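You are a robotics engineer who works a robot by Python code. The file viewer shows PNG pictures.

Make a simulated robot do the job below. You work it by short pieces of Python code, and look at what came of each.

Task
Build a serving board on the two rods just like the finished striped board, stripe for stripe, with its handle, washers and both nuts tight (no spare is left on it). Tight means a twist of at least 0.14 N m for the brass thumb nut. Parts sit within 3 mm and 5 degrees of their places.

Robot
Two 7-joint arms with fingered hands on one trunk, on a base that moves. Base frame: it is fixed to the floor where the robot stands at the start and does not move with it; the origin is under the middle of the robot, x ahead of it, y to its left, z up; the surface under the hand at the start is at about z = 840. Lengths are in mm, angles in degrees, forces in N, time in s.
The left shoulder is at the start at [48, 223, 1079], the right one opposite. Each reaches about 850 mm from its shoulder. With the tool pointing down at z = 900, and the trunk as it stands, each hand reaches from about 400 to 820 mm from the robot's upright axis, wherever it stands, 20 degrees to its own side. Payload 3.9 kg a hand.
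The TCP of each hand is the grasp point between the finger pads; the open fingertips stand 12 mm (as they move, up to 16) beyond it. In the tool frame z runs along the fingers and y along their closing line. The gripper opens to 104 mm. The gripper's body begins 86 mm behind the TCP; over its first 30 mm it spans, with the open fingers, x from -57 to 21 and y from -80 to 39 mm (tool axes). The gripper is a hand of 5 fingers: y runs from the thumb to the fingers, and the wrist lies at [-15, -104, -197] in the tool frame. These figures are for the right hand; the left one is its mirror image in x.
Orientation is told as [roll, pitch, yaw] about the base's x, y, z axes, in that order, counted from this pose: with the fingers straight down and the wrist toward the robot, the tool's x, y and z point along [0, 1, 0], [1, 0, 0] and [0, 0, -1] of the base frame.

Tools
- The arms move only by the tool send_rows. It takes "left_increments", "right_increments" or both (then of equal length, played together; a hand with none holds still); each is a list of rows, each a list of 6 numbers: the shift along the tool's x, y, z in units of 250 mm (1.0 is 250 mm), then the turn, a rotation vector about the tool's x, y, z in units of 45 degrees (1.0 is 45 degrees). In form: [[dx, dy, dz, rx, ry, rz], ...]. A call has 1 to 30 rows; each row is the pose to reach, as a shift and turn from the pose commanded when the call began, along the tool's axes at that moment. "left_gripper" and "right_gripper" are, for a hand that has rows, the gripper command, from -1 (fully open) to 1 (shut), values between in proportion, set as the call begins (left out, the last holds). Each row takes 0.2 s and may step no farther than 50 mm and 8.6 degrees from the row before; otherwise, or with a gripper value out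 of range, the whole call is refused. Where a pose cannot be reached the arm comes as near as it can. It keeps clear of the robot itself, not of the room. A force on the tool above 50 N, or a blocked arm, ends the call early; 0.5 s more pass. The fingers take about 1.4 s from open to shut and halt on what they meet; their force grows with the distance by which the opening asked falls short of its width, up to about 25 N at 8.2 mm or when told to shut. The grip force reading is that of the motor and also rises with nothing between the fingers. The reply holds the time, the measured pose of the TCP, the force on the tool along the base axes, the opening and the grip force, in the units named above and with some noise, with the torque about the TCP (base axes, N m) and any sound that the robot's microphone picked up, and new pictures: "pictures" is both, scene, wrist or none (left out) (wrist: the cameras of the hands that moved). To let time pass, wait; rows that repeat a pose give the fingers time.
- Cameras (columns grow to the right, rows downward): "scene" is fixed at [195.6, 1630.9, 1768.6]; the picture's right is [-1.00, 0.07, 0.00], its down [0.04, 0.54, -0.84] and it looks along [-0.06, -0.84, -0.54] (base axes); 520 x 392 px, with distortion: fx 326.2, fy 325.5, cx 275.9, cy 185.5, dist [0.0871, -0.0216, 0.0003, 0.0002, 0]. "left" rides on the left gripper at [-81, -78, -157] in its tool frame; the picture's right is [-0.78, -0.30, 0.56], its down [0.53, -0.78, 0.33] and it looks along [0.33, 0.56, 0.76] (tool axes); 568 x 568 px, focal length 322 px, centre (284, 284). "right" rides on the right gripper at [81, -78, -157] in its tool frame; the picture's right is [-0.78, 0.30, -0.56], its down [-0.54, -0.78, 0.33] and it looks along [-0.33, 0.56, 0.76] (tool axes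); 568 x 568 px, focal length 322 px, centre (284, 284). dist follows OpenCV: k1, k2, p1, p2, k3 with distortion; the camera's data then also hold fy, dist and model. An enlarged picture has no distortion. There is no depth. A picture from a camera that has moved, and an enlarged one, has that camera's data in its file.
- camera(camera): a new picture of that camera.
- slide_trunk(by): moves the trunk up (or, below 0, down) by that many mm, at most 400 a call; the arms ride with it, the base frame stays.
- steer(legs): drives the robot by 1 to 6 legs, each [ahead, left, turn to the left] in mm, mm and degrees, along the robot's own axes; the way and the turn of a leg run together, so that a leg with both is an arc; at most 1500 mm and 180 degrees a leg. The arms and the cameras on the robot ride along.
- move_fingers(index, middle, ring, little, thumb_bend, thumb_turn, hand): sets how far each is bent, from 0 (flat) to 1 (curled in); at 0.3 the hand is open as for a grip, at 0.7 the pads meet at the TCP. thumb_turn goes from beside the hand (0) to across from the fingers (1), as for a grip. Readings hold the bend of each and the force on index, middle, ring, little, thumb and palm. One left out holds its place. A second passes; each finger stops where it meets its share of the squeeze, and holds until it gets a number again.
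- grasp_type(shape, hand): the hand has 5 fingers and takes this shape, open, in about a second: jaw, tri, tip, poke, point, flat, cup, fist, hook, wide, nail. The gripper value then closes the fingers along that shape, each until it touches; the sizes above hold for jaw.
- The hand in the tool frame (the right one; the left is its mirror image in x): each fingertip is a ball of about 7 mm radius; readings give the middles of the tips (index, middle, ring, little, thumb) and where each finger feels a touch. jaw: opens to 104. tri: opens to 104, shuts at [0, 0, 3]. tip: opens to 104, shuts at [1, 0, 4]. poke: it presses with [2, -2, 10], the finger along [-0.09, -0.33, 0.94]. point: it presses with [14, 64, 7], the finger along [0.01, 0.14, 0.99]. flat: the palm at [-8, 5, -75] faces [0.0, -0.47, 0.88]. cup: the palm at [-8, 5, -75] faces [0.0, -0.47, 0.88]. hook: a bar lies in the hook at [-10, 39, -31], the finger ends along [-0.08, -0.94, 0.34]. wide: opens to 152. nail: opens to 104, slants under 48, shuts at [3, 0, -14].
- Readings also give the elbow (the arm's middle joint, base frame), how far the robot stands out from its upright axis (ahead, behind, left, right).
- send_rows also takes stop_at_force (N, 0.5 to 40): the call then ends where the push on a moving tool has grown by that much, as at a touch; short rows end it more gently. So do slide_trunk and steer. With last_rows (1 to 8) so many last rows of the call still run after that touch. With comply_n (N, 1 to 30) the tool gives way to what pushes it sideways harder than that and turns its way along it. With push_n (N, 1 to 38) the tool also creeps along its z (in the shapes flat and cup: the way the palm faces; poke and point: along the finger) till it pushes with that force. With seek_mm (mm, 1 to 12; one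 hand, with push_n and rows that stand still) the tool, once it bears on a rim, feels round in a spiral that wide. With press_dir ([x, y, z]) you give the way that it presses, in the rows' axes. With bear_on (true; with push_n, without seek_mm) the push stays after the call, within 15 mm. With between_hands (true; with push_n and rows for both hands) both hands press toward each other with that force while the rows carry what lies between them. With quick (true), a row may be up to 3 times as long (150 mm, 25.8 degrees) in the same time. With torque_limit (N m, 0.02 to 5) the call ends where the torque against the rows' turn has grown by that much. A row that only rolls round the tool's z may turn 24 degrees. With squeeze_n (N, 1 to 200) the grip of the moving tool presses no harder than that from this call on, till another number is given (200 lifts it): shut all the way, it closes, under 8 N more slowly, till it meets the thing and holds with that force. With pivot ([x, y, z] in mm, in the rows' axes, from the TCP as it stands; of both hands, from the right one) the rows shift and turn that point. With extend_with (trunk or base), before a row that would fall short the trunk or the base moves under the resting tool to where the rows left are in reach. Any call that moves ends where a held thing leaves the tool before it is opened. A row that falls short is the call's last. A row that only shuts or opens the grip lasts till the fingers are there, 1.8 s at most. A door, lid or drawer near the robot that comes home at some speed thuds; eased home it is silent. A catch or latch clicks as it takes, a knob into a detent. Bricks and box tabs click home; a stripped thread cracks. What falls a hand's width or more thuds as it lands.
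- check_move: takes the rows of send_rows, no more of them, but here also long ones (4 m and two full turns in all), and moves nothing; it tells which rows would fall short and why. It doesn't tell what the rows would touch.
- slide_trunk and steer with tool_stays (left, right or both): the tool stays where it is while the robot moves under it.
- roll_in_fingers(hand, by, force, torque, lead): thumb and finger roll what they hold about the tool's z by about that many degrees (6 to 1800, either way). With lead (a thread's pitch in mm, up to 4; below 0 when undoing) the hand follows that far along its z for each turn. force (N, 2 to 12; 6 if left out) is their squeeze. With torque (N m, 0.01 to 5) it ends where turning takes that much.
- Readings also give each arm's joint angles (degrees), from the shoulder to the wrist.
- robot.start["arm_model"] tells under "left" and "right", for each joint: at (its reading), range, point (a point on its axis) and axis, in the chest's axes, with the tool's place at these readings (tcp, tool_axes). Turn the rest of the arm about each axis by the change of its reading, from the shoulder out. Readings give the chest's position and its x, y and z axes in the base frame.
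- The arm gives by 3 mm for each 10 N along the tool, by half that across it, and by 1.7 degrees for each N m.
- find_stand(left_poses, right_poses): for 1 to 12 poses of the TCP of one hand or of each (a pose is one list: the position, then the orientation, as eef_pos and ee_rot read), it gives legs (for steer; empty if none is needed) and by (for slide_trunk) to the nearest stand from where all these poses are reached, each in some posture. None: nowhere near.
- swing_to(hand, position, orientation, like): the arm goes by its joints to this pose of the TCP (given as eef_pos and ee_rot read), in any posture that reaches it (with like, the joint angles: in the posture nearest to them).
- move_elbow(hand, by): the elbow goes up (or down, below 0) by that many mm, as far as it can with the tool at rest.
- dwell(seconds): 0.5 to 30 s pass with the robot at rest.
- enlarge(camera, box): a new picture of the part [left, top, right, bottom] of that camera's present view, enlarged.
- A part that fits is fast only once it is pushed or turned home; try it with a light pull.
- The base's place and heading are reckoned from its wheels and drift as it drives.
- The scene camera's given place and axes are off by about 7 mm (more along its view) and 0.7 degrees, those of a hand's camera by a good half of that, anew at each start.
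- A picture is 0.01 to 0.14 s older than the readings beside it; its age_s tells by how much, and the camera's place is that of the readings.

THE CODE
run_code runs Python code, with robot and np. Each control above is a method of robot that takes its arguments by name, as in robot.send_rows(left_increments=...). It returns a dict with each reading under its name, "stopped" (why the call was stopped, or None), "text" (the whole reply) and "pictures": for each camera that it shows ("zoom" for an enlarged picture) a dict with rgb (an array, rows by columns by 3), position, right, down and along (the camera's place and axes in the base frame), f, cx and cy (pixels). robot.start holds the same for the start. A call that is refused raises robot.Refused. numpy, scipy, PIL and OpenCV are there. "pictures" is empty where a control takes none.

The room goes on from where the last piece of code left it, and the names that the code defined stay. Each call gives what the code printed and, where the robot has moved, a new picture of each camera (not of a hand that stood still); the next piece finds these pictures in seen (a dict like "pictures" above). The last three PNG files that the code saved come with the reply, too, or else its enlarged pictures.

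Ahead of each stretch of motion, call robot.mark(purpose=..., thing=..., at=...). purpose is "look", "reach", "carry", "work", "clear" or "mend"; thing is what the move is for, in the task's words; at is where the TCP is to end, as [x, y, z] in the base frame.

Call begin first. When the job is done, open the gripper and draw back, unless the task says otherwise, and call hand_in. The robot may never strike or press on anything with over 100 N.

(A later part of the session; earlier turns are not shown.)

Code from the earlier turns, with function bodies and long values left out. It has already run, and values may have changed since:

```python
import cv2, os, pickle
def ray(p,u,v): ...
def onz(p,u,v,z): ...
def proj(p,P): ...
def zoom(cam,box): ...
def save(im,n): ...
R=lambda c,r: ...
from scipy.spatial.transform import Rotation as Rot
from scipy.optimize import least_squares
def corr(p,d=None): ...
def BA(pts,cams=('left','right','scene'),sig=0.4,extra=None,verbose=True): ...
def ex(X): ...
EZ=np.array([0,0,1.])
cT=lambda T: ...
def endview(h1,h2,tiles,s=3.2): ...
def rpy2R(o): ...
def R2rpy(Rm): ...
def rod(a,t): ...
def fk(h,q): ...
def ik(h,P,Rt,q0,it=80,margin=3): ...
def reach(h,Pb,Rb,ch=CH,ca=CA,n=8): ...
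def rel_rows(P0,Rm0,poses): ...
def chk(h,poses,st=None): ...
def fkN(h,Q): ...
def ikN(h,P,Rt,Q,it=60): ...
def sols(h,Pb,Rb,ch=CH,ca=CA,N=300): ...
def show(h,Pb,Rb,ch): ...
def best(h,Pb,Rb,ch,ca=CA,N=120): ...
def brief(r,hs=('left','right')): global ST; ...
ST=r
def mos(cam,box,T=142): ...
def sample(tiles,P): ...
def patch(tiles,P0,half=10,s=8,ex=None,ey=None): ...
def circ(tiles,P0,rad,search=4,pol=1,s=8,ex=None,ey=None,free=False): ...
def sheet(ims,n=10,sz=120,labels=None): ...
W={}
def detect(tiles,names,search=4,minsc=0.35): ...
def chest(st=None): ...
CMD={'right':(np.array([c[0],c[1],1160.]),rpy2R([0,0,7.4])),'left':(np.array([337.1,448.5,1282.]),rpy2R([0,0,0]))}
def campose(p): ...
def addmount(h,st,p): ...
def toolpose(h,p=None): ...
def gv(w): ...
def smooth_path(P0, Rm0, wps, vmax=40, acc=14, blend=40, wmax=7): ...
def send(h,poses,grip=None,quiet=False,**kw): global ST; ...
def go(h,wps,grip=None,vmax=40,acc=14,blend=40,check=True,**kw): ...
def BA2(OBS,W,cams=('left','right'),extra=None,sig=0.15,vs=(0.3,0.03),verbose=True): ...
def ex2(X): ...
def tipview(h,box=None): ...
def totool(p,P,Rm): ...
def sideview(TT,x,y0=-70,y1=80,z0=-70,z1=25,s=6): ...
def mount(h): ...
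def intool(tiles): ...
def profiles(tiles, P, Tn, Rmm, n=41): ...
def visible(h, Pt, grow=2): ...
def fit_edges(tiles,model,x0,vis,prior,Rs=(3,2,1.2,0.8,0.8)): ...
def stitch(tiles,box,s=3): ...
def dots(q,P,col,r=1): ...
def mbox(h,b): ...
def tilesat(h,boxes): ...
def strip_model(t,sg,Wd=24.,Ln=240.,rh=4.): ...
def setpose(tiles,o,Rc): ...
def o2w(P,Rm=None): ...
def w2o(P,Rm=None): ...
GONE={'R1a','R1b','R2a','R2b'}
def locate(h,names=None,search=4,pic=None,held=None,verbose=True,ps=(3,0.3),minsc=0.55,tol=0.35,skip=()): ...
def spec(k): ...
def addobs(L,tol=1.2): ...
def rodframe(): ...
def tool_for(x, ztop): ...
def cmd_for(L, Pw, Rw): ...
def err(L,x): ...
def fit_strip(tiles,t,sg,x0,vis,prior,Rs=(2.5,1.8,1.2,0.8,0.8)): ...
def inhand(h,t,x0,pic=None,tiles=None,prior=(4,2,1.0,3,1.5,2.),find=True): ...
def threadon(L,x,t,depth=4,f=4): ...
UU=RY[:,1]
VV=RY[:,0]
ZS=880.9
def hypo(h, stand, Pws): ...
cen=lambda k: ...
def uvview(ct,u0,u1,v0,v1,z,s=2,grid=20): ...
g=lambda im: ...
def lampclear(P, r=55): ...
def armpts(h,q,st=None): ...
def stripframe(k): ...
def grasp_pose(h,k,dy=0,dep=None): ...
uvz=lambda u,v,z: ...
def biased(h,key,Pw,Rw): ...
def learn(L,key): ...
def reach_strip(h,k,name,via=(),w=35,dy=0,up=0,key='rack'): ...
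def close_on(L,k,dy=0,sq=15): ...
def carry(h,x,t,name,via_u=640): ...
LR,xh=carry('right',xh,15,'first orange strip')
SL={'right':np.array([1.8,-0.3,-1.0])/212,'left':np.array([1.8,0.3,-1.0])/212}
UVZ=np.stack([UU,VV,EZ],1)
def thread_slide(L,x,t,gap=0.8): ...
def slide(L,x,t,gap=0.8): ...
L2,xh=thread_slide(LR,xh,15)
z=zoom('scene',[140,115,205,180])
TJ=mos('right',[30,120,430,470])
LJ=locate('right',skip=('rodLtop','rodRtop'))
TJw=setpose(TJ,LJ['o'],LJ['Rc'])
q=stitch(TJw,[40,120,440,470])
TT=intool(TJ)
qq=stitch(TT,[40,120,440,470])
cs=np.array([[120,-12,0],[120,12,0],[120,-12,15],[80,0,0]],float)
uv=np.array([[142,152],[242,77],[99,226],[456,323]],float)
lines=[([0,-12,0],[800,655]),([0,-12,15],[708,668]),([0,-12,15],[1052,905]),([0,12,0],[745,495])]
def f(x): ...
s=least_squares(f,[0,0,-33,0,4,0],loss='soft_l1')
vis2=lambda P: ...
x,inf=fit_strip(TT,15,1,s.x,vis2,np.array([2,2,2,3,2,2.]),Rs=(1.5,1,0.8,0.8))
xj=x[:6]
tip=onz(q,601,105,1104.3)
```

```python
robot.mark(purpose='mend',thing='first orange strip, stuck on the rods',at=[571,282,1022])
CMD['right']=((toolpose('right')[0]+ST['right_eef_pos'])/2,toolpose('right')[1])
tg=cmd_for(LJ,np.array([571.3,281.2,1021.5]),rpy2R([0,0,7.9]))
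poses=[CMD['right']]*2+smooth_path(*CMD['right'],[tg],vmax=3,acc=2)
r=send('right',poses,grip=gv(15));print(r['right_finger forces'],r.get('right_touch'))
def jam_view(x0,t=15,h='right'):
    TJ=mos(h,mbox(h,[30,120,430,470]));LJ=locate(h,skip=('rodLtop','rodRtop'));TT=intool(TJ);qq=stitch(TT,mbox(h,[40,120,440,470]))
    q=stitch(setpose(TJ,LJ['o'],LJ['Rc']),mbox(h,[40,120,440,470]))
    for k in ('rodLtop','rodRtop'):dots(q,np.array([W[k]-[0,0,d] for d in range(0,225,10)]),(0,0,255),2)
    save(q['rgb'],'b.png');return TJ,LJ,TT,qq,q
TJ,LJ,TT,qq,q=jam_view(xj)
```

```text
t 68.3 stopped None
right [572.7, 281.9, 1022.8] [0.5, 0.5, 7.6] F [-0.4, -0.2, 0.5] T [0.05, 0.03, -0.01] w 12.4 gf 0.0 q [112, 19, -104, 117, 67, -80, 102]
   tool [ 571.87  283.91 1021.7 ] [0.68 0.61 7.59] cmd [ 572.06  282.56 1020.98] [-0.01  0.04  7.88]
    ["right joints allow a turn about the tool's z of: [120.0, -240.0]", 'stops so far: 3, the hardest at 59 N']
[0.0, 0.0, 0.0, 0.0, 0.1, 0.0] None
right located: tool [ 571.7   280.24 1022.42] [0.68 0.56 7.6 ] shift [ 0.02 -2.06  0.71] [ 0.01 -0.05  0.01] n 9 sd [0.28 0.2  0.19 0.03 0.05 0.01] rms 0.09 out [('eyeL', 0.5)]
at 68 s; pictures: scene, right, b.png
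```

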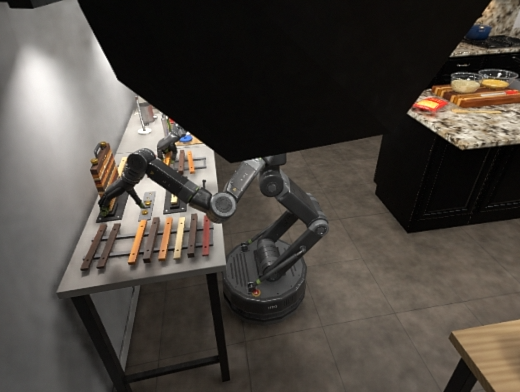

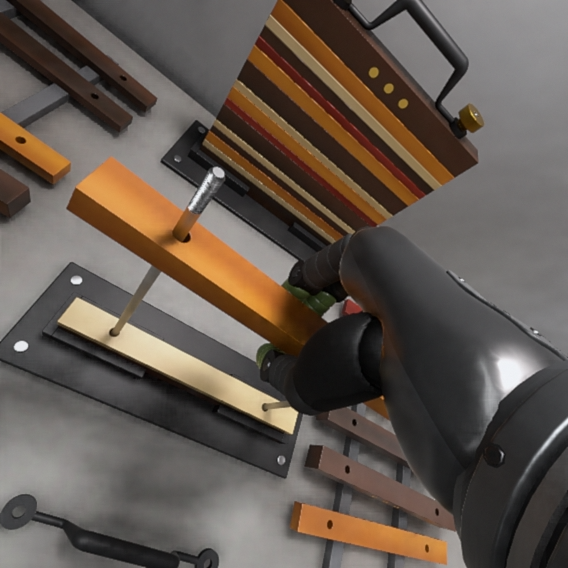

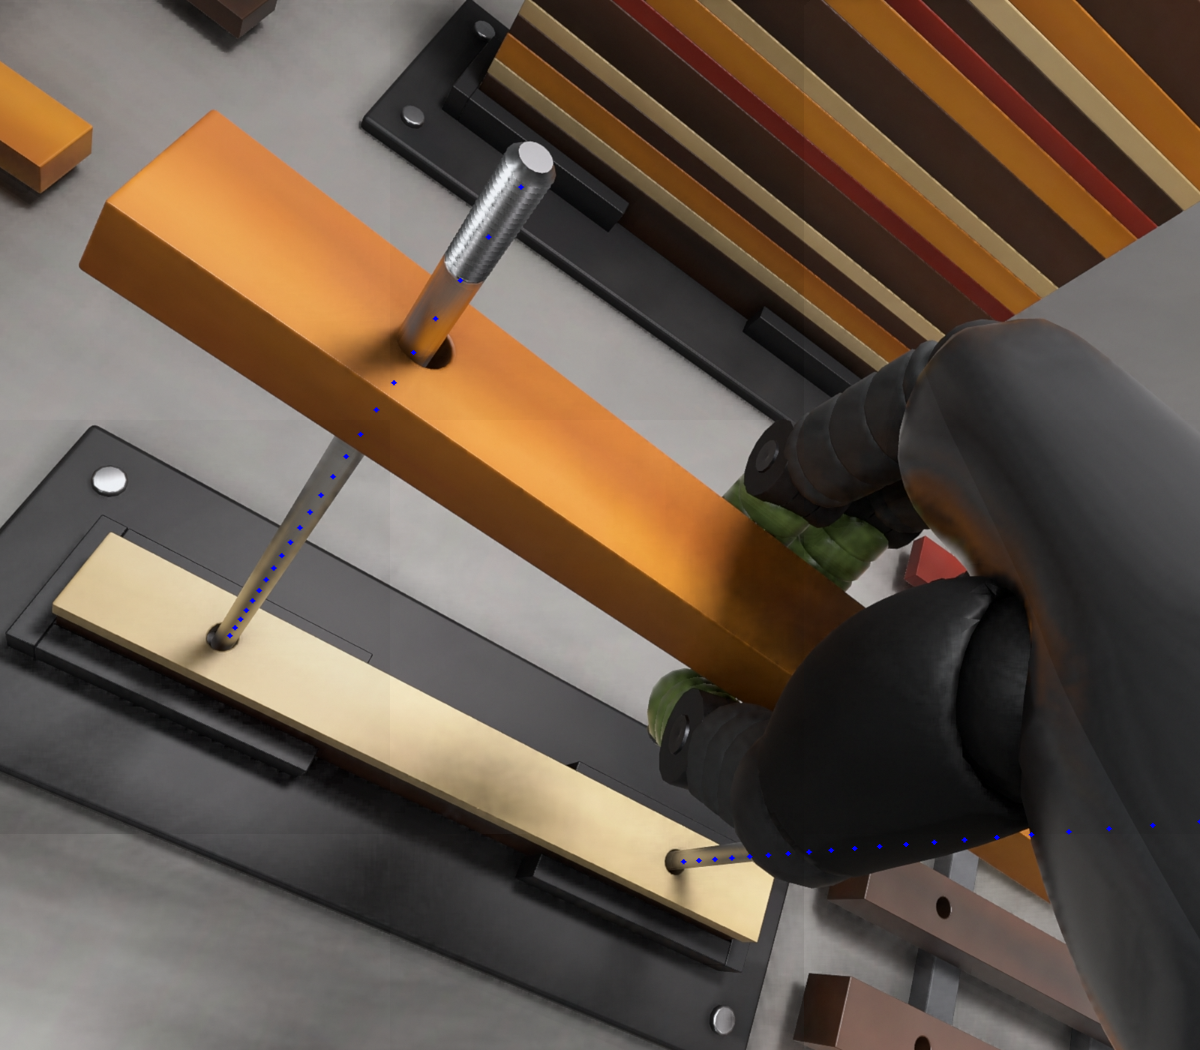

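```python
def rough(qq,cs,uv,lines,x0):
    def f(x):
        Rs=Rot.from_rotvec(np.radians(x[3:])).as_matrix();o=list((proj(qq,np.array(cs,float)@Rs.T+x[:3])-np.array(uv)).ravel())
        for p,u in lines:
            a,b=proj(qq,np.array([np.array(p)+[50,0,0],np.array(p)-[50,0,0]])@Rs.T+x[:3]);d=(b-a)/np.linalg.norm(b-a);o.append(d[0]*(u[1]-a[1])-d[1]*(u[0]-a[0]))
        return np.array(o)
    s=least_squares(f,x0,loss='soft_l1');print(s.x.round(1),s.fun.round(1));return s.x
x0=rough(qq,[[120,-12,0],[120,12,0],[120,-12,15],[80,0,0]],[[106,203],[213,110],[79,266],[426,346]],[([0,-12,0],[792,672]),([0,-12,15],[697,668]),([0,-12,15],[1044,900]),([0,12,0],[725,500]),([0,12,0],[860,606])],xj)
x,inf=fit_strip(TT,15,1,x0,vis2,np.array([2,2,2,3,2,2.]),Rs=(1.5,1,0.8,0.8));print(x.round(2),inf['sd'].round(2),(abs(inf['e'])<.2).sum(),inf['n']);err(LJ,x[:6]);xj=x[:6]
tip=onz(q,535,157,1104.3);print('rod L tip off',((tip-W['rodLtop'])@UVZ).round(1))
TJw=setpose(TJ,LJ['o'],LJ['Rc']);P,sc,_=circ(TJw,tip,2.15,2,-1);print(((P-W['rodLtop'])@UVZ).round(2),circ.r)
RC,RY=rodframe()
def intoframe(tiles,P,Rm):
    out=[]
    for t in tiles:
        q=dict(t);q['position']=Rm.T@(t['position']-P)
        for k in('right','down','along'):q[k]=Rm.T@t[k]
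        out.append(q)
    return out
TS=intoframe(TJw,np.r_[RC[:2],880.9],RY)
x,inf=fit_strip(TS,9,1,np.zeros(6),lambda P:np.ones(len(P),bool),np.array([2,2,2,3,2,2.]));print('maple',x.round(2),inf['sd'].round(2),(abs(inf['e'])<.2).sum(),inf['n'])
q2=stitch(TS,[40,240,330,470],4);dots(q2,inf['P'],(0,0,255),1.2);save(q2['rgb'],'a.png')
```

```text
[  1.2   5.1 -27.4   8.4   5.8  -1. ] [ 1.3 -0.3  0.8 -0.5 -0.9  2.8 -0.5 -2.2 -2.1 -3.7  1.1 -0.4  1.8]
[  1.3    4.7  -28.02   8.09   5.62  -0.79  -0.07  -0.09   0.35] [0.05 0.27 0.45 0.27 0.22 0.15 0.11 0.11 0.03] 141 154
hole-rod (ahead,left,top above tip): L [  5.59  -0.53 -45.04] R [  5.66   0.46 -62.87] tilt [6.42 8.59 8.89]
rod L tip off [4.8 0.6 0. ]
[5.03 0.42 0.02] 2.066893606487696
maple [ 1.23 -0.47 -0.61  0.89  0.23 -0.03 -0.08  0.35  0.18] [0.03 0.03 0.11 0.25 0.07 0.02 0.03 0.17 0.02] 319 378
at 68 s; pictures: a.png
```

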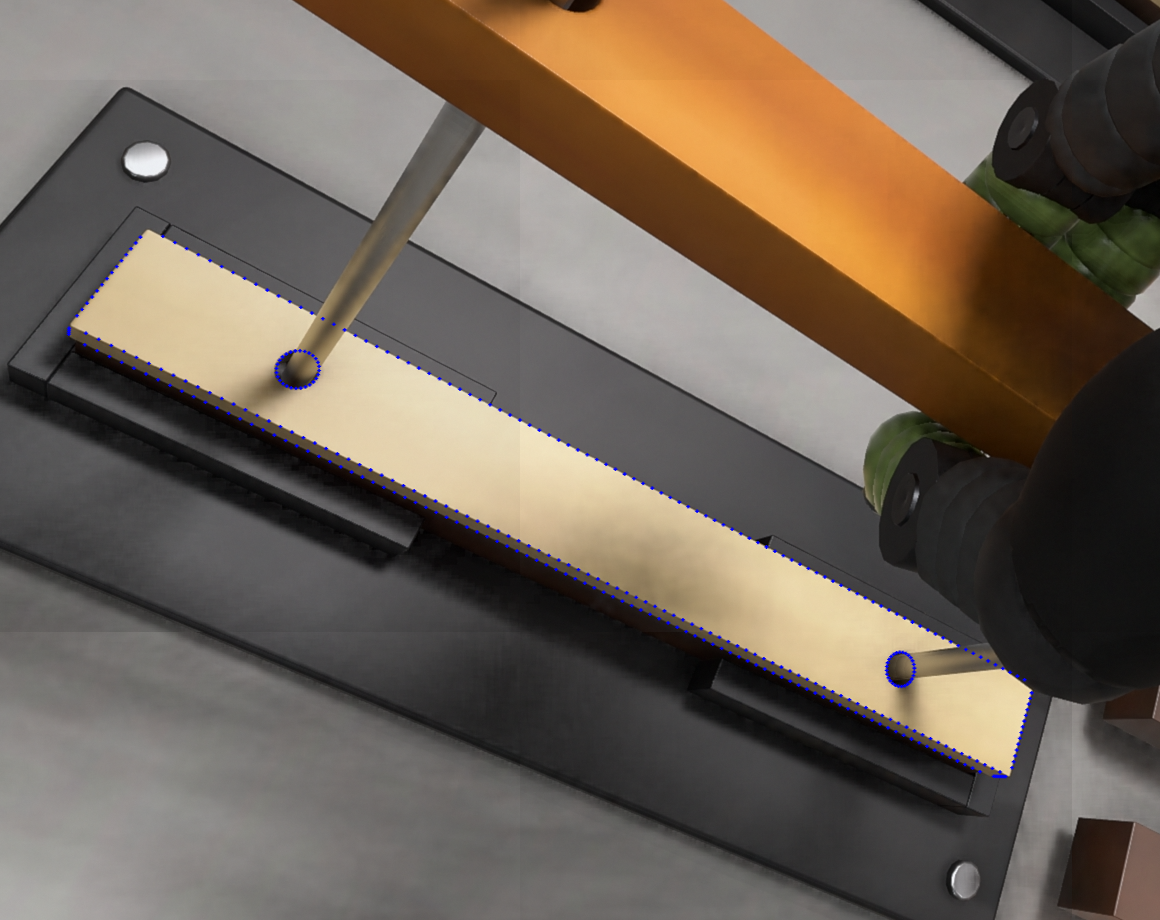

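```python
Rs=LJ['R']@Rot.from_rotvec(np.radians(xj[3:])).as_matrix();Ps=LJ['P']+LJ['R']@xj[:3]
Rw=Rs@Rot.from_euler('x',-2,degrees=True).as_matrix();Pw=Ps+Rs@np.array([4,0,7.5])-Rw@np.array([1.5,-1.0,6.5])
tg=cmd_for(LJ,Pw,Rw);mid=cmd_for(LJ,Pw+Rw@[0,0,20],Rw);print(Pw,R2rpy(Rw))
robot.mark(purpose='mend',thing='first orange strip, stuck on the rods',at=w2o(Pw).round(1).tolist())
poses=[CMD['right']]+smooth_path(*CMD['right'],[mid,tg],vmax=12,acc=5,blend=8,wmax=2.5)
r=send('right',poses,grip=gv(38),stop_at_force=4);print(r['right_finger forces'])
LJ=locate('right',skip=('rodLtop','rodRtop'));x0=np.r_[LJ['R'].T@(Ps-LJ['P']),np.degrees(Rot.from_matrix(LJ['R'].T@Rs).as_rotvec())];print(x0.round(2))
xh=inhand('right',15,x0,pic='b.png',find=False);err(LJ,xh)
```

```text
[ 576.75673626  284.52093673 1049.61390199] [6.38758709 6.6024193  8.66427071]
t 71.3 stopped None
right [576.7, 285.1, 1049.3] [6.3, 6.3, 8.5] F [-0.1, 0.6, -0.2] T [0.01, 0.0, -0.01] w 38.7 gf 0.0 q [112, 23, -99, 113, 75, -77, 95]
   tool [ 577.93  285.57 1049.2 ] [6.22 6.3  8.51] cmd [ 577.12  286.84 1048.18] [5.72 6.05 8.89]
    ["right joints allow a turn about the tool's z of: [130.0, -220.0]", 'stops so far: 3, the hardest at 59 N']
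[0.0, 0.1, 0.0, 0.0, 0.1, 0.0]
right located: tool [ 576.68  283.87 1049.64] [6.25 6.29 8.5 ] shift [-1.06 -0.1   0.44] [ 0.03 -0.   -0.02] n 13 sd [0.27 0.22 0.13 0.03 0.04 0.01] rms 0.14 out []
[-1.87 -0.56 -0.91  2.33  0.11 -0.13]
in hand [-1.62 -0.46 -0.65 -4.48  0.05 -0.21  0.   -0.07  0.31] sd [0.09 0.09 0.15 0.45 0.17 0.06] inl 85 / 212 far 3 n [2, 6, 56, 9, 0, 0, 12, 0]
hole-rod (ahead,left,top above tip): L [  5.53  -0.24 -45.37] R [  5.85   0.72 -63.03] tilt [6.29 1.82 8.22]
at 71 s; pictures: scene, right, b.png
```

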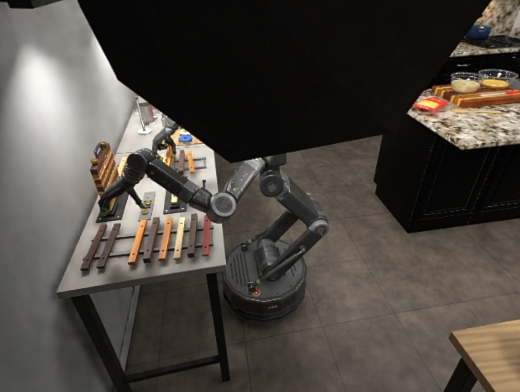

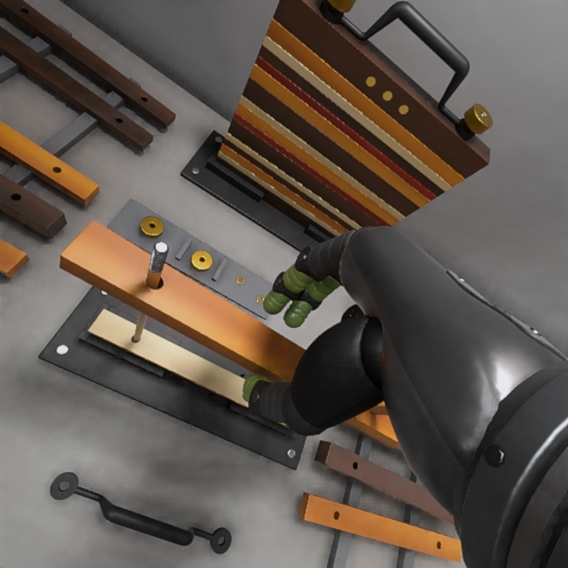

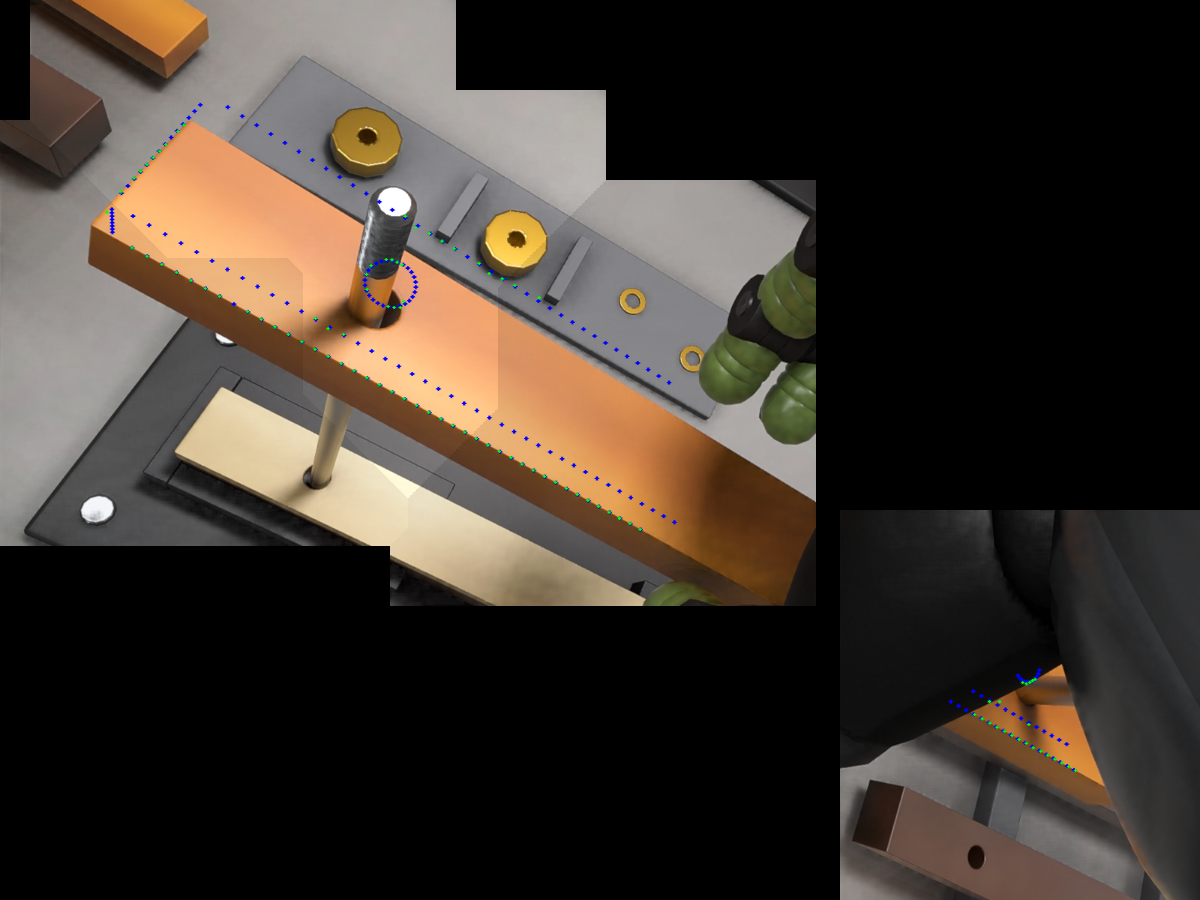

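```python
xh=inhand('right',15,[-1.8,-4.8,-0.9,1,0,0],pic='b.png',find=False);e=err(LJ,xh)
TJw=setpose(tilesat('right',[[100,190,242,332]]),LJ['o'],LJ['Rc']);P,sc,_=circ(TJw,W['rodLtop'],2.15,4,-1);print('tip',((P-W['rodLtop'])@UVZ).round(2),sc)
assert -7<xh[1]<-2
Rs=LJ['R']@Rot.from_rotvec(np.radians(xh[3:])).as_matrix();Ps=LJ['P']+LJ['R']@xh[:3]
Rw=LJ['R'];Pw=Ps+Rs@np.array([3,0,7.5])-Rw@np.array([1.5,-0.9,6.5])
tg=cmd_for(LJ,Pw,Rw)
r=send('right',smooth_path(*CMD['right'],[tg],vmax=4,acc=4),quiet=True)
r=send('right',[tg],grip=1,squeeze_n=24);print(r['right_finger forces'])
LJ=locate('right',skip=('rodLtop','rodRtop'));xh=inhand('right',15,[-1.5,-0.8,-1,1,0,0],pic='a.png',find=False);e=err(LJ,xh)
```

```text
in hand [-1.42 -5.53 -1.09  0.33 -0.68  0.07 -0.16  0.26  0.42] sd [0.05 0.05 0.09 0.17 0.07 0.03] inl 187 / 231 far 12 n [51, 34, 55, 14, 0, 7, 23, 3]
hole-rod (ahead,left,top above tip): L [  0.81  -0.03 -45.41] R [  0.59   0.72 -60.96] tilt [5.56 6.62 8.46]
tip [-0.77  0.81  0.  ] 0.9551259099813978
t 73.4 stopped None
right [572.3, 285.7, 1049.0] [6.3, 6.3, 8.5] F [0.3, 0.7, 0.5] T [0.0, 0.0, 0.01] w 19.5 gf 24.2 q [112, 23, -99, 114, 75, -77, 96]
   tool [ 573.36  287.   1049.2 ] [6.31 6.31 8.51] cmd [ 572.54  286.14 1048.74] [5.72 6.05 8.89]
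    ["right joints allow a turn about the tool's z of: [130.0, -220.0]", 'stops so far: 3, the hardest at 59 N']
[9.7, 9.0, 0.0, 0.0, 18.5, 0.1]
right located: tool [ 572.11  283.77 1049.02] [6.25 6.35 8.48] shift [-1.05 -1.62 -0.18] [-0.06  0.03 -0.02] n 13 sd [0.28 0.23 0.13 0.03 0.05 0.01] rms 0.13 out [('screwFL', 0.5)]
in hand [-1.9  -0.54  0.72  0.1   0.21 -0.41  0.08  0.22  0.47] sd [0.05 0.06 0.12 0.24 0.08 0.04] inl 174 / 213 far 5 n [51, 32, 50, 13, 0, 7, 21, 0]
hole-rod (ahead,left,top above tip): L [  0.54   0.13 -47.13] R [  1.3    1.16 -65.27] tilt [6.5  6.41 8.9 ]
at 73 s; pictures: scene, right, b.png, a.png
```

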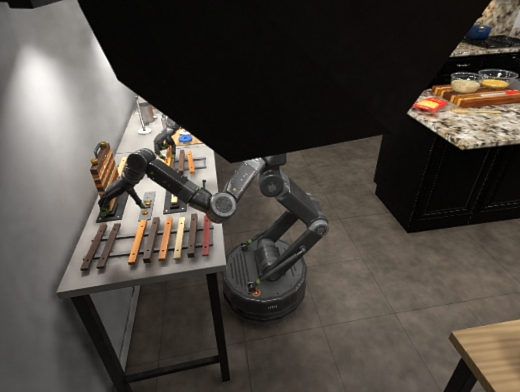

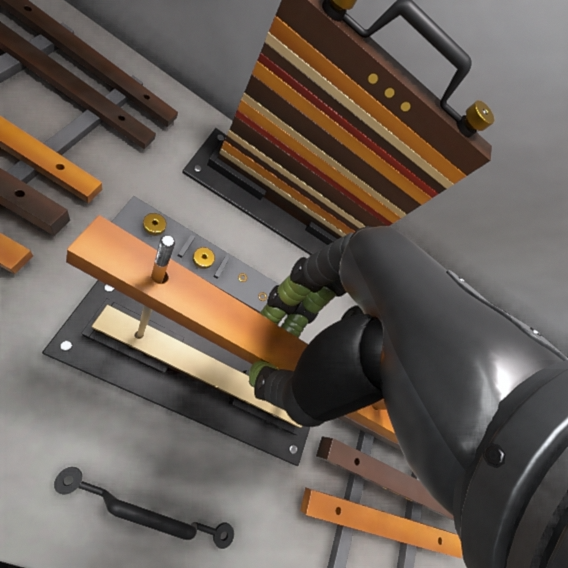

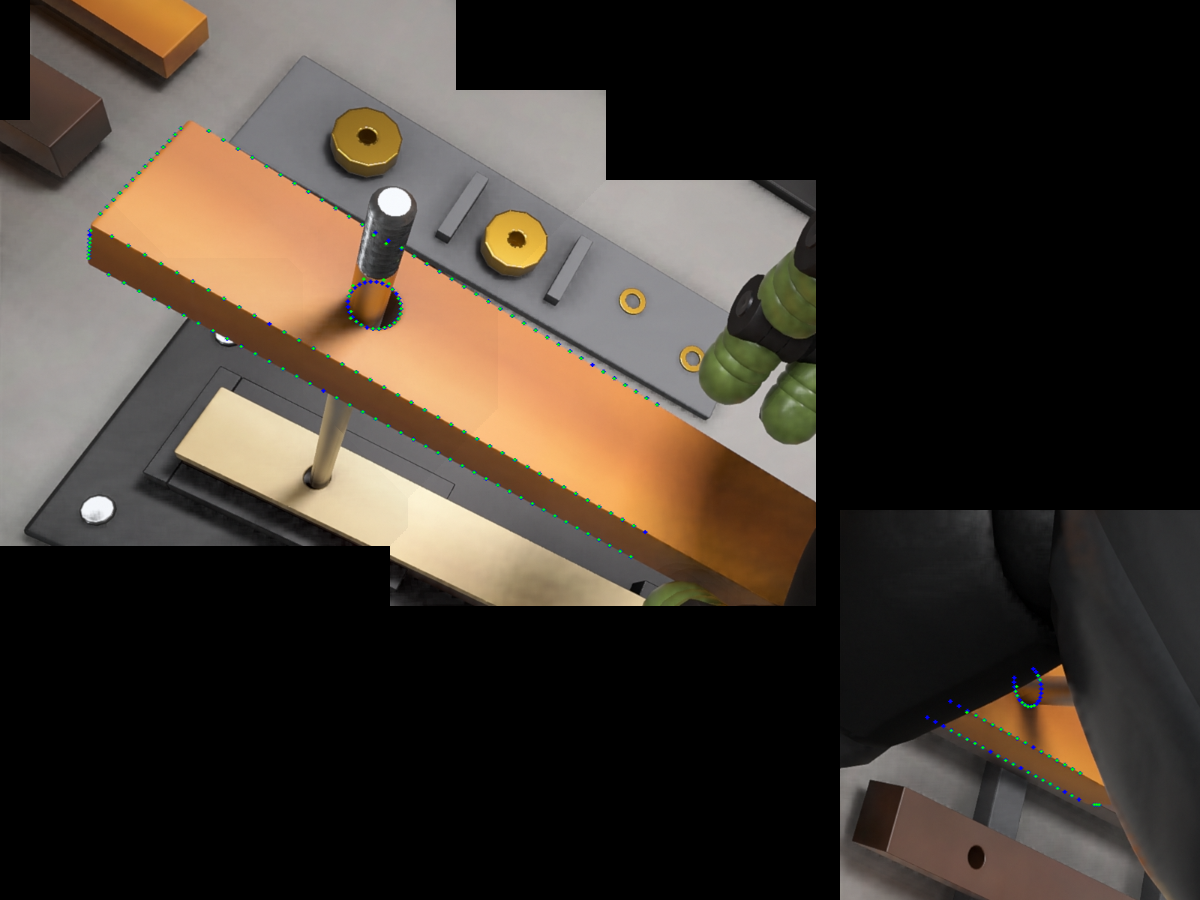

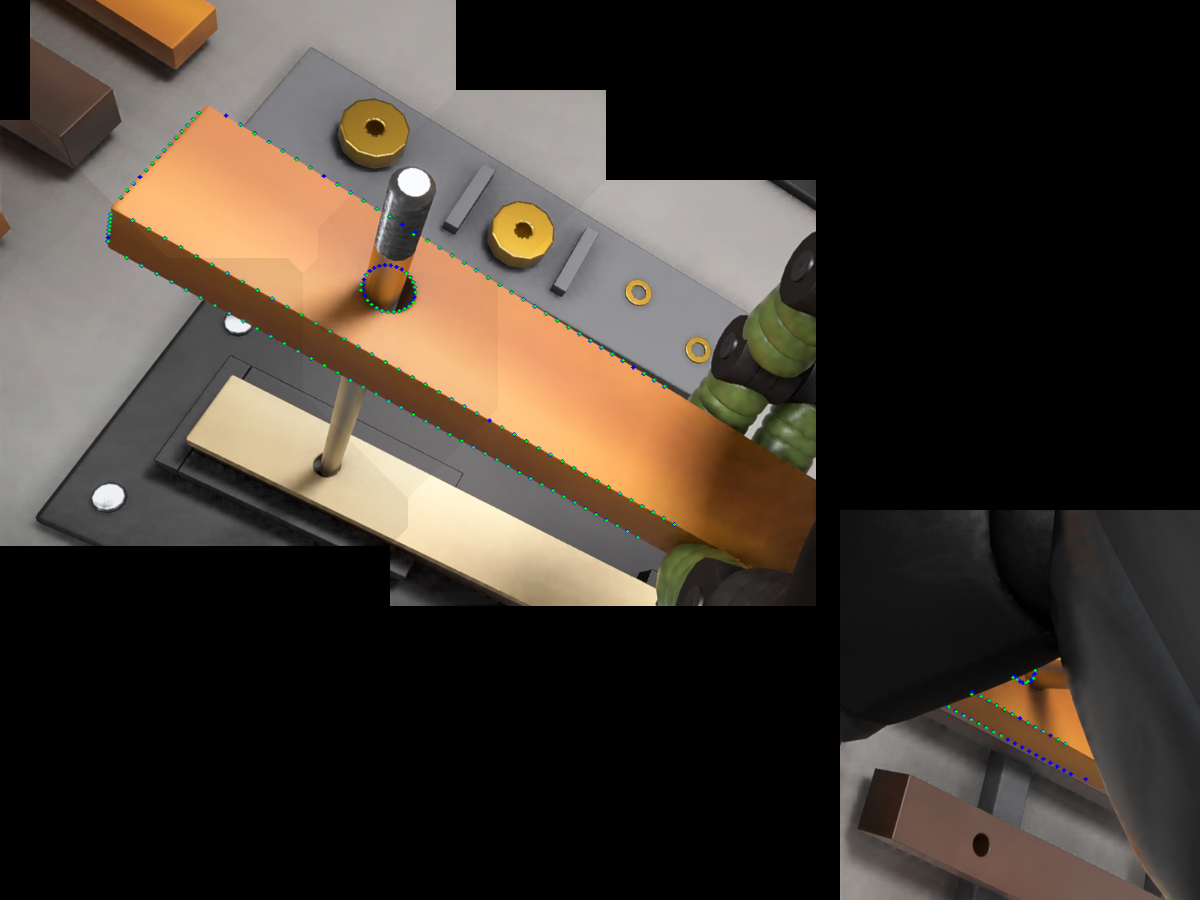

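```python
ROD0={k:W[k].copy() for k in ('rodLtop','rodRtop')}
for k in ROD0: W[k]=ROD0[k]+UVZ@[-0.6,0.7,0]
GONE.update({'rodLtop','rodRtop'})
xh=np.array([-1.7,-0.7,0.0,0.2,0,-0.2])
zc=(LJ['P']+LJ['R']@xh[:3])[2]
tg=cmd_for(LJ,*tool_for(xh,zc-10))
r=send('right',smooth_path(*CMD['right'],[tg],vmax=1.5,acc=1,wmax=1.0),stop_at_force=10);print(r['right_finger forces'])
LJ=locate('right');xh=inhand('right',15,xh,pic='a.png',find=False,prior=(4,2,2,4,3,2.));e=err(LJ,xh)
```

```text
t 75.5 stopped stopped in row 8 (right hand): the force on the tool changed by as much as was asked; the commanded pose now lies on the row's line, as far along as the tool got
right [572.0, 286.0, 1049.3] [3.0, 2.6, 8.4] F [-0.1, 0.1, 2.1] T [0.02, 0.04, -0.01] w 16.0 gf 24.2 q [114, 21, -101, 115, 73, -79, 98]
   tool [ 572.93  287.96 1049.91] [3.02 2.5  8.34] cmd [ 572.93  287.96 1049.91] [3.02 2.5  8.34]
    ["right joints allow a turn about the tool's z of: [120.0, -230.0]", 'stops so far: 3, the hardest at 59 N', "stopped in row 8 (right hand): the force on the tool changed by as much as was asked; the commanded pose now lies on the row's line, as far along as the tool got"]
[12.9, 10.2, 0.0, 0.1, 23.2, 0.0]
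right located: tool [ 571.85  284.17 1049.37] [2.97 2.52 8.29] shift [-0.89 -2.18 -0.54] [-0.05  0.02 -0.05] n 12 sd [0.28 0.18 0.16 0.03 0.04 0.01] rms 0.11 out [('R4a', 0.4), ('eyeL', 0.7)]
in hand [-2.59 -1.15 -0.56  1.47  2.96  0.18 -0.03  0.01  0.38] sd [0.03 0.06 0.12 0.26 0.08 0.03] inl 183 / 225 far 5 n [56, 31, 51, 14, 0, 7, 24, 0]
hole-rod (ahead,left,top above tip): L [  0.94  -0.86 -46.19] R [  0.7    0.   -62.84] tilt [5.94 4.   8.23]
at 75 s; pictures: scene, right, a.png
```

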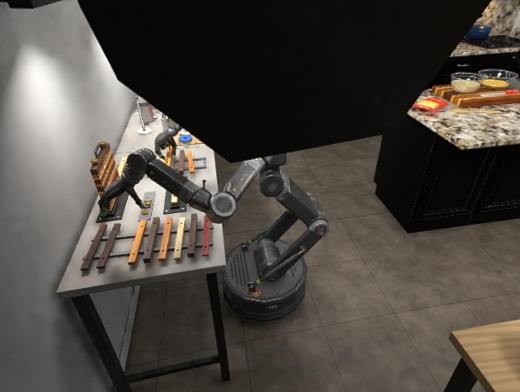

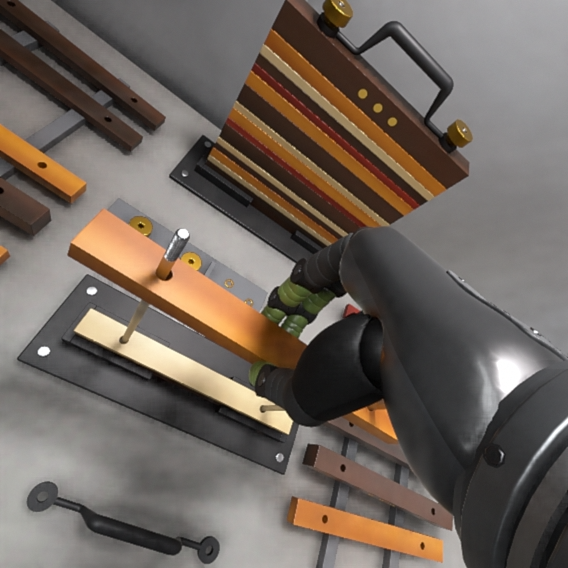

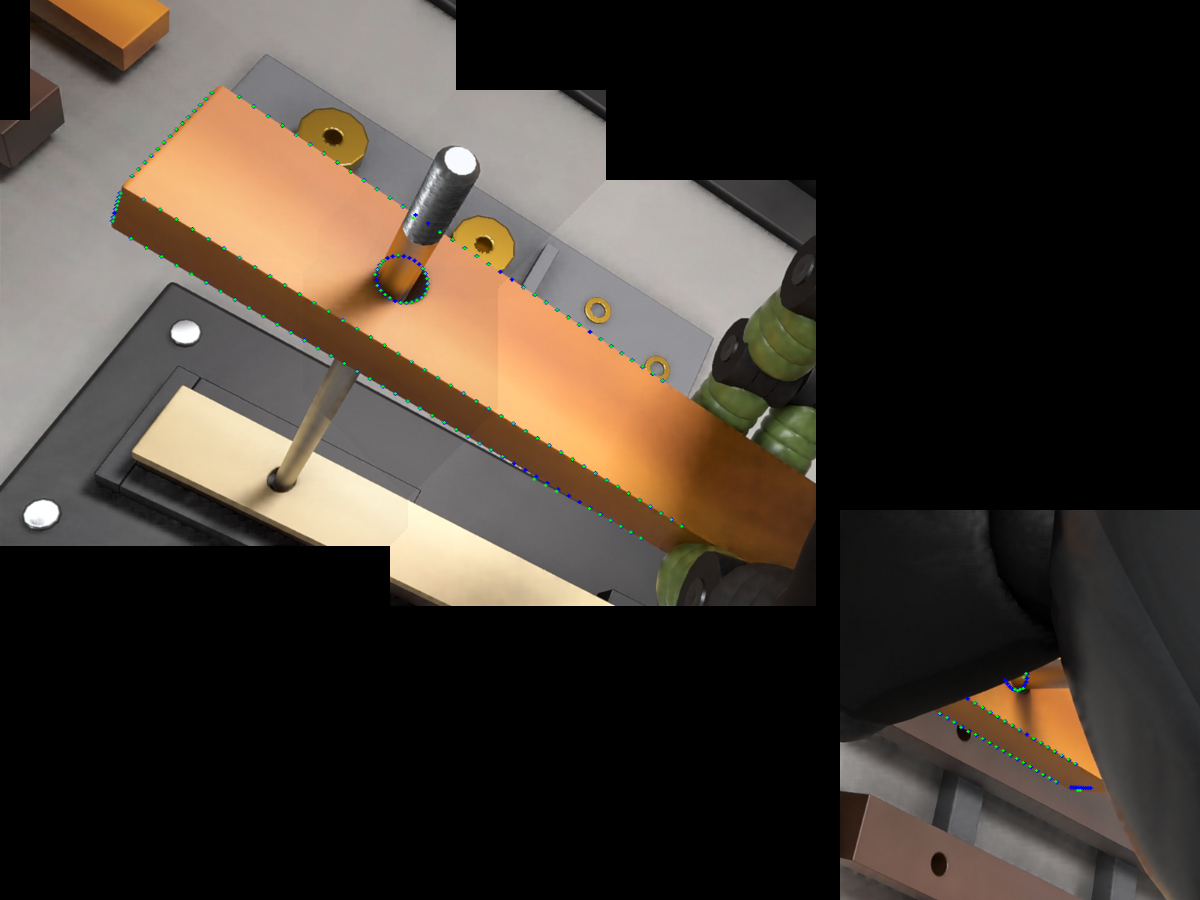

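```python
Rs=LJ['R']@Rot.from_rotvec(np.radians(xh[3:])).as_matrix();Ps=LJ['P']+LJ['R']@xh[:3]
C=Ps+Rs@np.array([104,-1,0]);RC,RY=rodframe()
Rl=Rot.from_rotvec(-np.radians(50)*UU).as_matrix()@RY
Pl=C+[0,0,7]-Rl@np.array([8,7,4.]);print(C,Pl,R2rpy(Rl))
wps=[w2o(Pl+60*VV+[0,0,35],Rl),w2o(Pl+[0,0,14],Rl)]
poses=smooth_path(*CMD['left'],wps,vmax=30,acc=8,blend=30,wmax=6)
print(len(poses),robot.check_move(left_increments=rel_rows(*CMD['left'],poses+[w2o(Pl-[0,0,10],Rl)]))['text'][:400])
ch,ca=chest();q=np.array(ST['left_joint angles'])
for P,Rm in poses:
    q,e=ik('left',ca.T@(P-ch),ca.T@Rm,q);A=armpts('left',q)
print(q.round(),e,A[1].round(),lampclear(A[0]))
```

```text
[ 556.06269618  383.76182751 1060.63778875] [ 549.41474272  380.7413457  1076.33729473] [-50.           0.           7.89973622]
14 every row is in reach
left fingertips at the last pose, as now bent (base frame): [[608.0, 384.0, 1069.0], [608.0, 394.0, 1055.0], [607.0, 408.0, 1045.0], [600.0, 432.0, 1045.0], [492.0, 372.0, 1065.0]]
[ 35.  36. -11. 132.  63. -83.  69.] 0.06033702511210919 [276. 655. 974.] 61.62905020432231
at 75 s; pictures: scene
```

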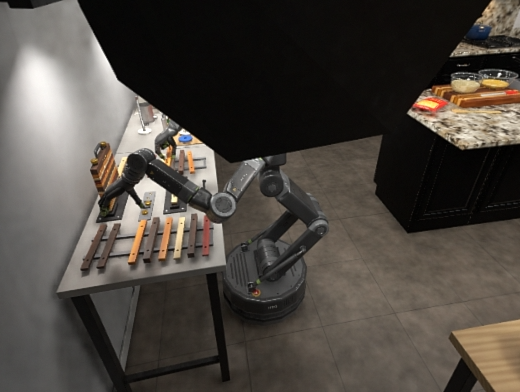

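```python
robot.mark(purpose='mend',thing='high end of the stuck orange strip',at=w2o(Pl).round(1).tolist())
r=robot.grasp_type(shape='tri',hand='left');ST=r
r=send('left',poses,grip=0.97);print(r['left_fingertips'],r['left_elbow'],r['left_finger forces'],r['right_wrist_force'],r['right_eef_pos'])
LL=locate('left');LJ=locate('right')
tips=[LL['P']+LL['R']@np.array(t) for t in r['left_fingertips']];print('middle tip vs contact',((tips[1]-C)@UVZ).round(1))
TJw=setpose(tilesat('right',[[20,170,200,350]]),LJ['o'],LJ['Rc']);q=dict(TJw[0]);q['rgb']=q['rgb'].copy();dots(q,np.array([tips[0],tips[1],tips[4],C]),(255,0,0),3);save(q['rgb'],'a.png')
```

```text
t 80.5 stopped None
left [550.6, 381.2, 1090.8] [-50.2, 0.1, 7.8] F [-0.5, 0.0, 1.6] T [-0.03, -0.02, -0.01] w 0.0 gf 24.5 q [36, 36, -12, 132, 63, -83, 69]
   tool [ 550.17  382.3  1091.64] [-50.28   0.17   7.8 ] cmd [ 549.6   382.35 1090.34] [-50.    0.    7.9]
    ["left joints allow a turn about the tool's z of: [230.0, -110.0]", 'stops so far: 3, the hardest at 59 N']
[[-8.1, 2.0, 3.8], [8.5, 3.4, 4.1], [24.7, -7.4, -55.3], [37.5, -8.0, -62.3], [0.0, -6.7, 2.8]] [278.2, 655.3, 973.5] [0.1, 0.1, 0.0, 0.0, 0.1, 0.0] [0.1, 1.8, 1.7] [572.7, 286.2, 1049.2]
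left located: tool [ 549.75  382.39 1091.01] [-50.22  -0.01   7.78] shift [-0.23  1.69 -0.63] [ 0.09 -0.17 -0.02] n 9 sd [0.22 0.27 0.36 0.03 0.03 0.02] rms 0.09 out [('screwFR', 0.5)]
right located: tool [ 572.41  284.44 1049.38] [2.45 2.25 8.23] shift [-1.42 -0.73 -0.4 ] [ 0.05 -0.02 -0.01] n 10 sd [0.27 0.19 0.16 0.03 0.04 0.01] rms 0.11 out [('R4a', 0.6), ('eyeL', 0.7)]
middle tip vs contact [-3.   1.8 21.2]
at 81 s; pictures: scene, left, a.png
```

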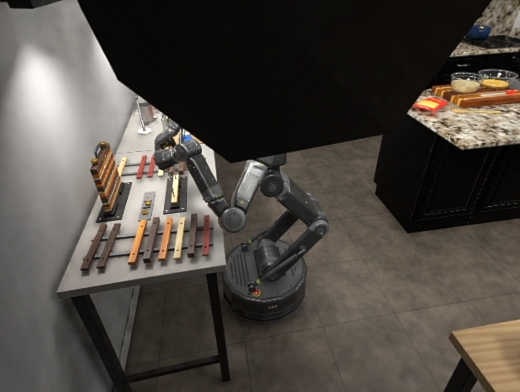

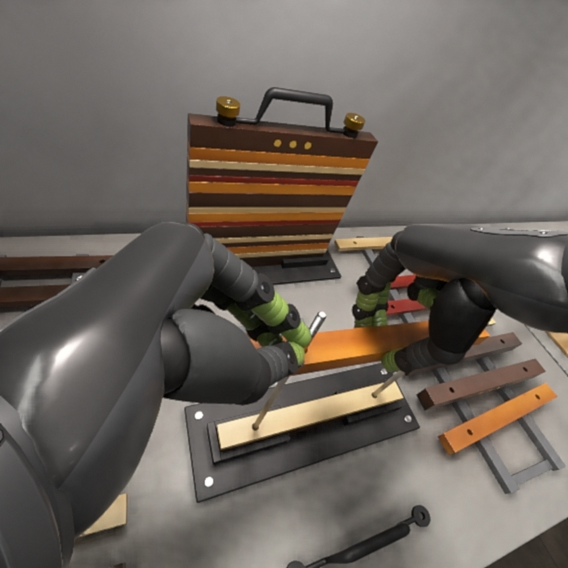

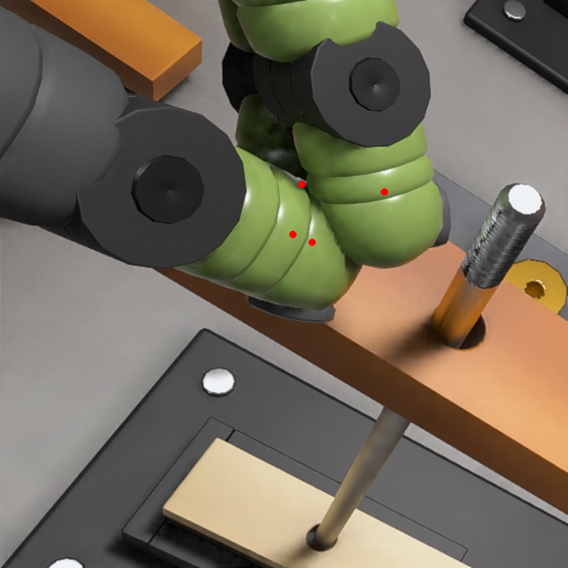

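```python
robot.mark(purpose='mend',thing='high end of the stuck orange strip',at=(CMD['left'][0]-[0,0,21]).round(1).tolist())
P0,Rc=CMD['left'];a=P0+2.5*UU-[0,0,10]
poses=smooth_path(P0,Rc,[(a,Rc)],vmax=4,acc=3)+smooth_path(a,Rc,[(a-[0,0,11],Rc)],vmax=1.2,acc=3)
r=send('left',poses,stop_at_force=27);print(r['left_finger forces'],r['right_wrist_force'],r['right_eef_pos'],r['right_finger forces'])
LJ=locate('right');LL=locate('left')
TL=mos('left',[240,290,500,440]);q=stitch(setpose(TL,LL['o'],LL['Rc']),[230,290,500,440],4)
dots(q,np.array([Ps+Rs@[x,-12,z] for x in range(-120,121,10) for z in (0,15)]),(0,0,255),2);save(q['rgb'],'a.png')
```

```text
t 83.5 stopped None
left [551.0, 382.6, 1080.2] [-50.7, -0.8, 8.0] F [0.5, -3.6, 20.6] T [-0.03, 0.04, 0.02] w 0.0 gf 24.8 q [33, 36, -11, 132, 61, -80, 67]
   tool [ 551.74  381.95 1081.6 ] [-50.82  -0.78   7.93] cmd [ 552.08  382.69 1069.34] [-50.    0.    7.9]
    ["left joints allow a turn about the tool's z of: [230.0, -110.0]", 'stops so far: 3, the hardest at 59 N']
[0.1, 33.2, 0.1, 0.1, 0.0, 0.1] [1.2, 3.0, 0.9] [572.4, 285.9, 1049.0] [14.0, 10.4, 0.0, 0.0, 23.2, 0.0]
right located: tool [ 571.37  283.44 1049.38] [2.44 1.97 8.03] shift [-0.99 -0.15  1.41] [ 0.06 -0.02 -0.03] n 9 sd [0.29 0.2  0.2  0.03 0.04 0.01] rms 0.13 out [('R4a', 0.4), ('eyeL', 0.8)]
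left located: tool [ 551.71  382.38 1080.15] [-50.74  -0.91   7.88] shift [ 0.16  2.03 -1.44] [ 0.1  -0.12 -0.04] n 10 sd [0.22 0.17 0.22 0.03 0.02 0.01] rms 0.1 out []
at 84 s; pictures: scene, left, a.png
```

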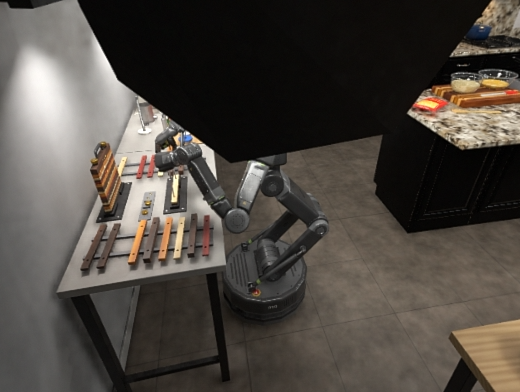

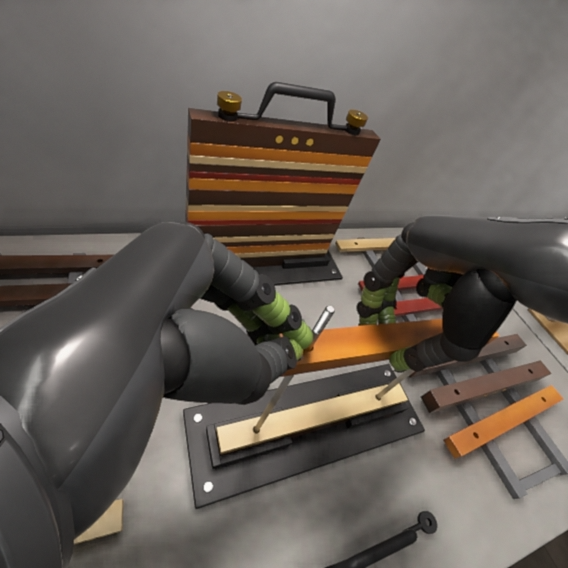

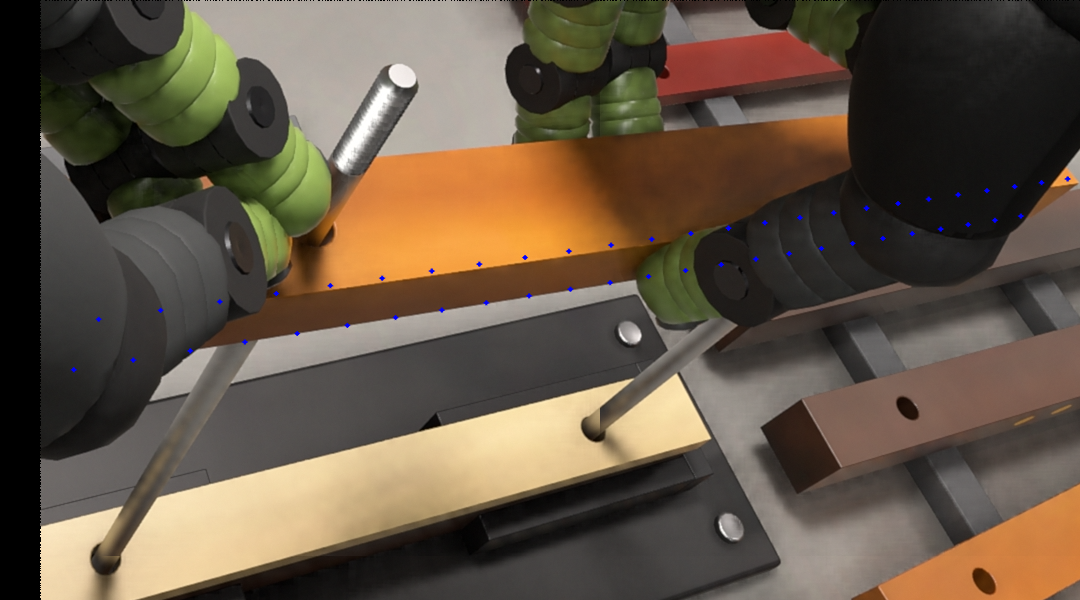

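```python
P0,Rc=CMD['left']
r=send('left',smooth_path(P0,Rc,[(P0-[0,0,7],Rc)],vmax=0.8,acc=3),stop_at_force=16);print(r['left_finger forces'],r.get('left_touch'),r['right_wrist_force'],r['right_eef_pos'],r['right_finger forces'],r.get('right_touch'))
LJ=locate('right');LL=locate('left')
TL=mos('left',[240,290,500,440]);q=stitch(setpose(TL,LL['o'],LL['Rc']),[240,290,500,440],4)
dots(q,np.array([Ps+Rs@[x,-12,z] for x in range(-120,121,10) for z in (0,15)]),(0,0,255),2);save(q['rgb'],'a.png')
save(zoom('right',[90,200,210,320])['rgb'],'b.png')
```

```text
t 85.9 stopped None
left [552.7, 382.5, 1062.8] [-50.0, -0.1, 8.0] F [-0.3, 0.2, 1.2] T [0.02, 0.01, 0.0] w 0.0 gf 25.0 q [30, 36, -12, 131, 60, -79, 66]
   tool [ 551.95  383.46 1063.46] [-50.08   0.05   7.82] cmd [ 552.08  382.69 1062.34] [-50.    0.    7.9]
    ["left joints allow a turn about the tool's z of: [220.0, -110.0]", 'stops so far: 3, the hardest at 59 N']
[0.0, 0.1, 0.0, 0.0, 0.0, 0.0] None [0.6, -0.6, 0.6] [573.0, 285.6, 1047.7] [11.3, 12.1, 0.0, 0.1, 23.3, 0.0] [[10.4, 10.2, 4.1], [-8.9, 10.2, 2.6], None, None, [-0.6, -14.0, 2.5]]
right located: tool [ 572.92  283.74 1048.24] [2.17 2.19 8.14] shift [-1.69 -0.49  0.52] [-0.01 -0.05  0.01] n 11 sd [0.32 0.19 0.22 0.03 0.05 0.01] rms 0.12 out [('L7a', 0.4), ('eyeL', 0.6)]
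left located: tool [ 552.8   382.89 1062.75] [-50.09  -0.09   7.82] shift [ 1.04  1.04 -0.71] [ 0.   -0.14 -0.01] n 9 sd [0.24 0.18 0.21 0.03 0.02 0.01] rms 0.11 out []
at 86 s; pictures: scene, left, a.png, b.png
```

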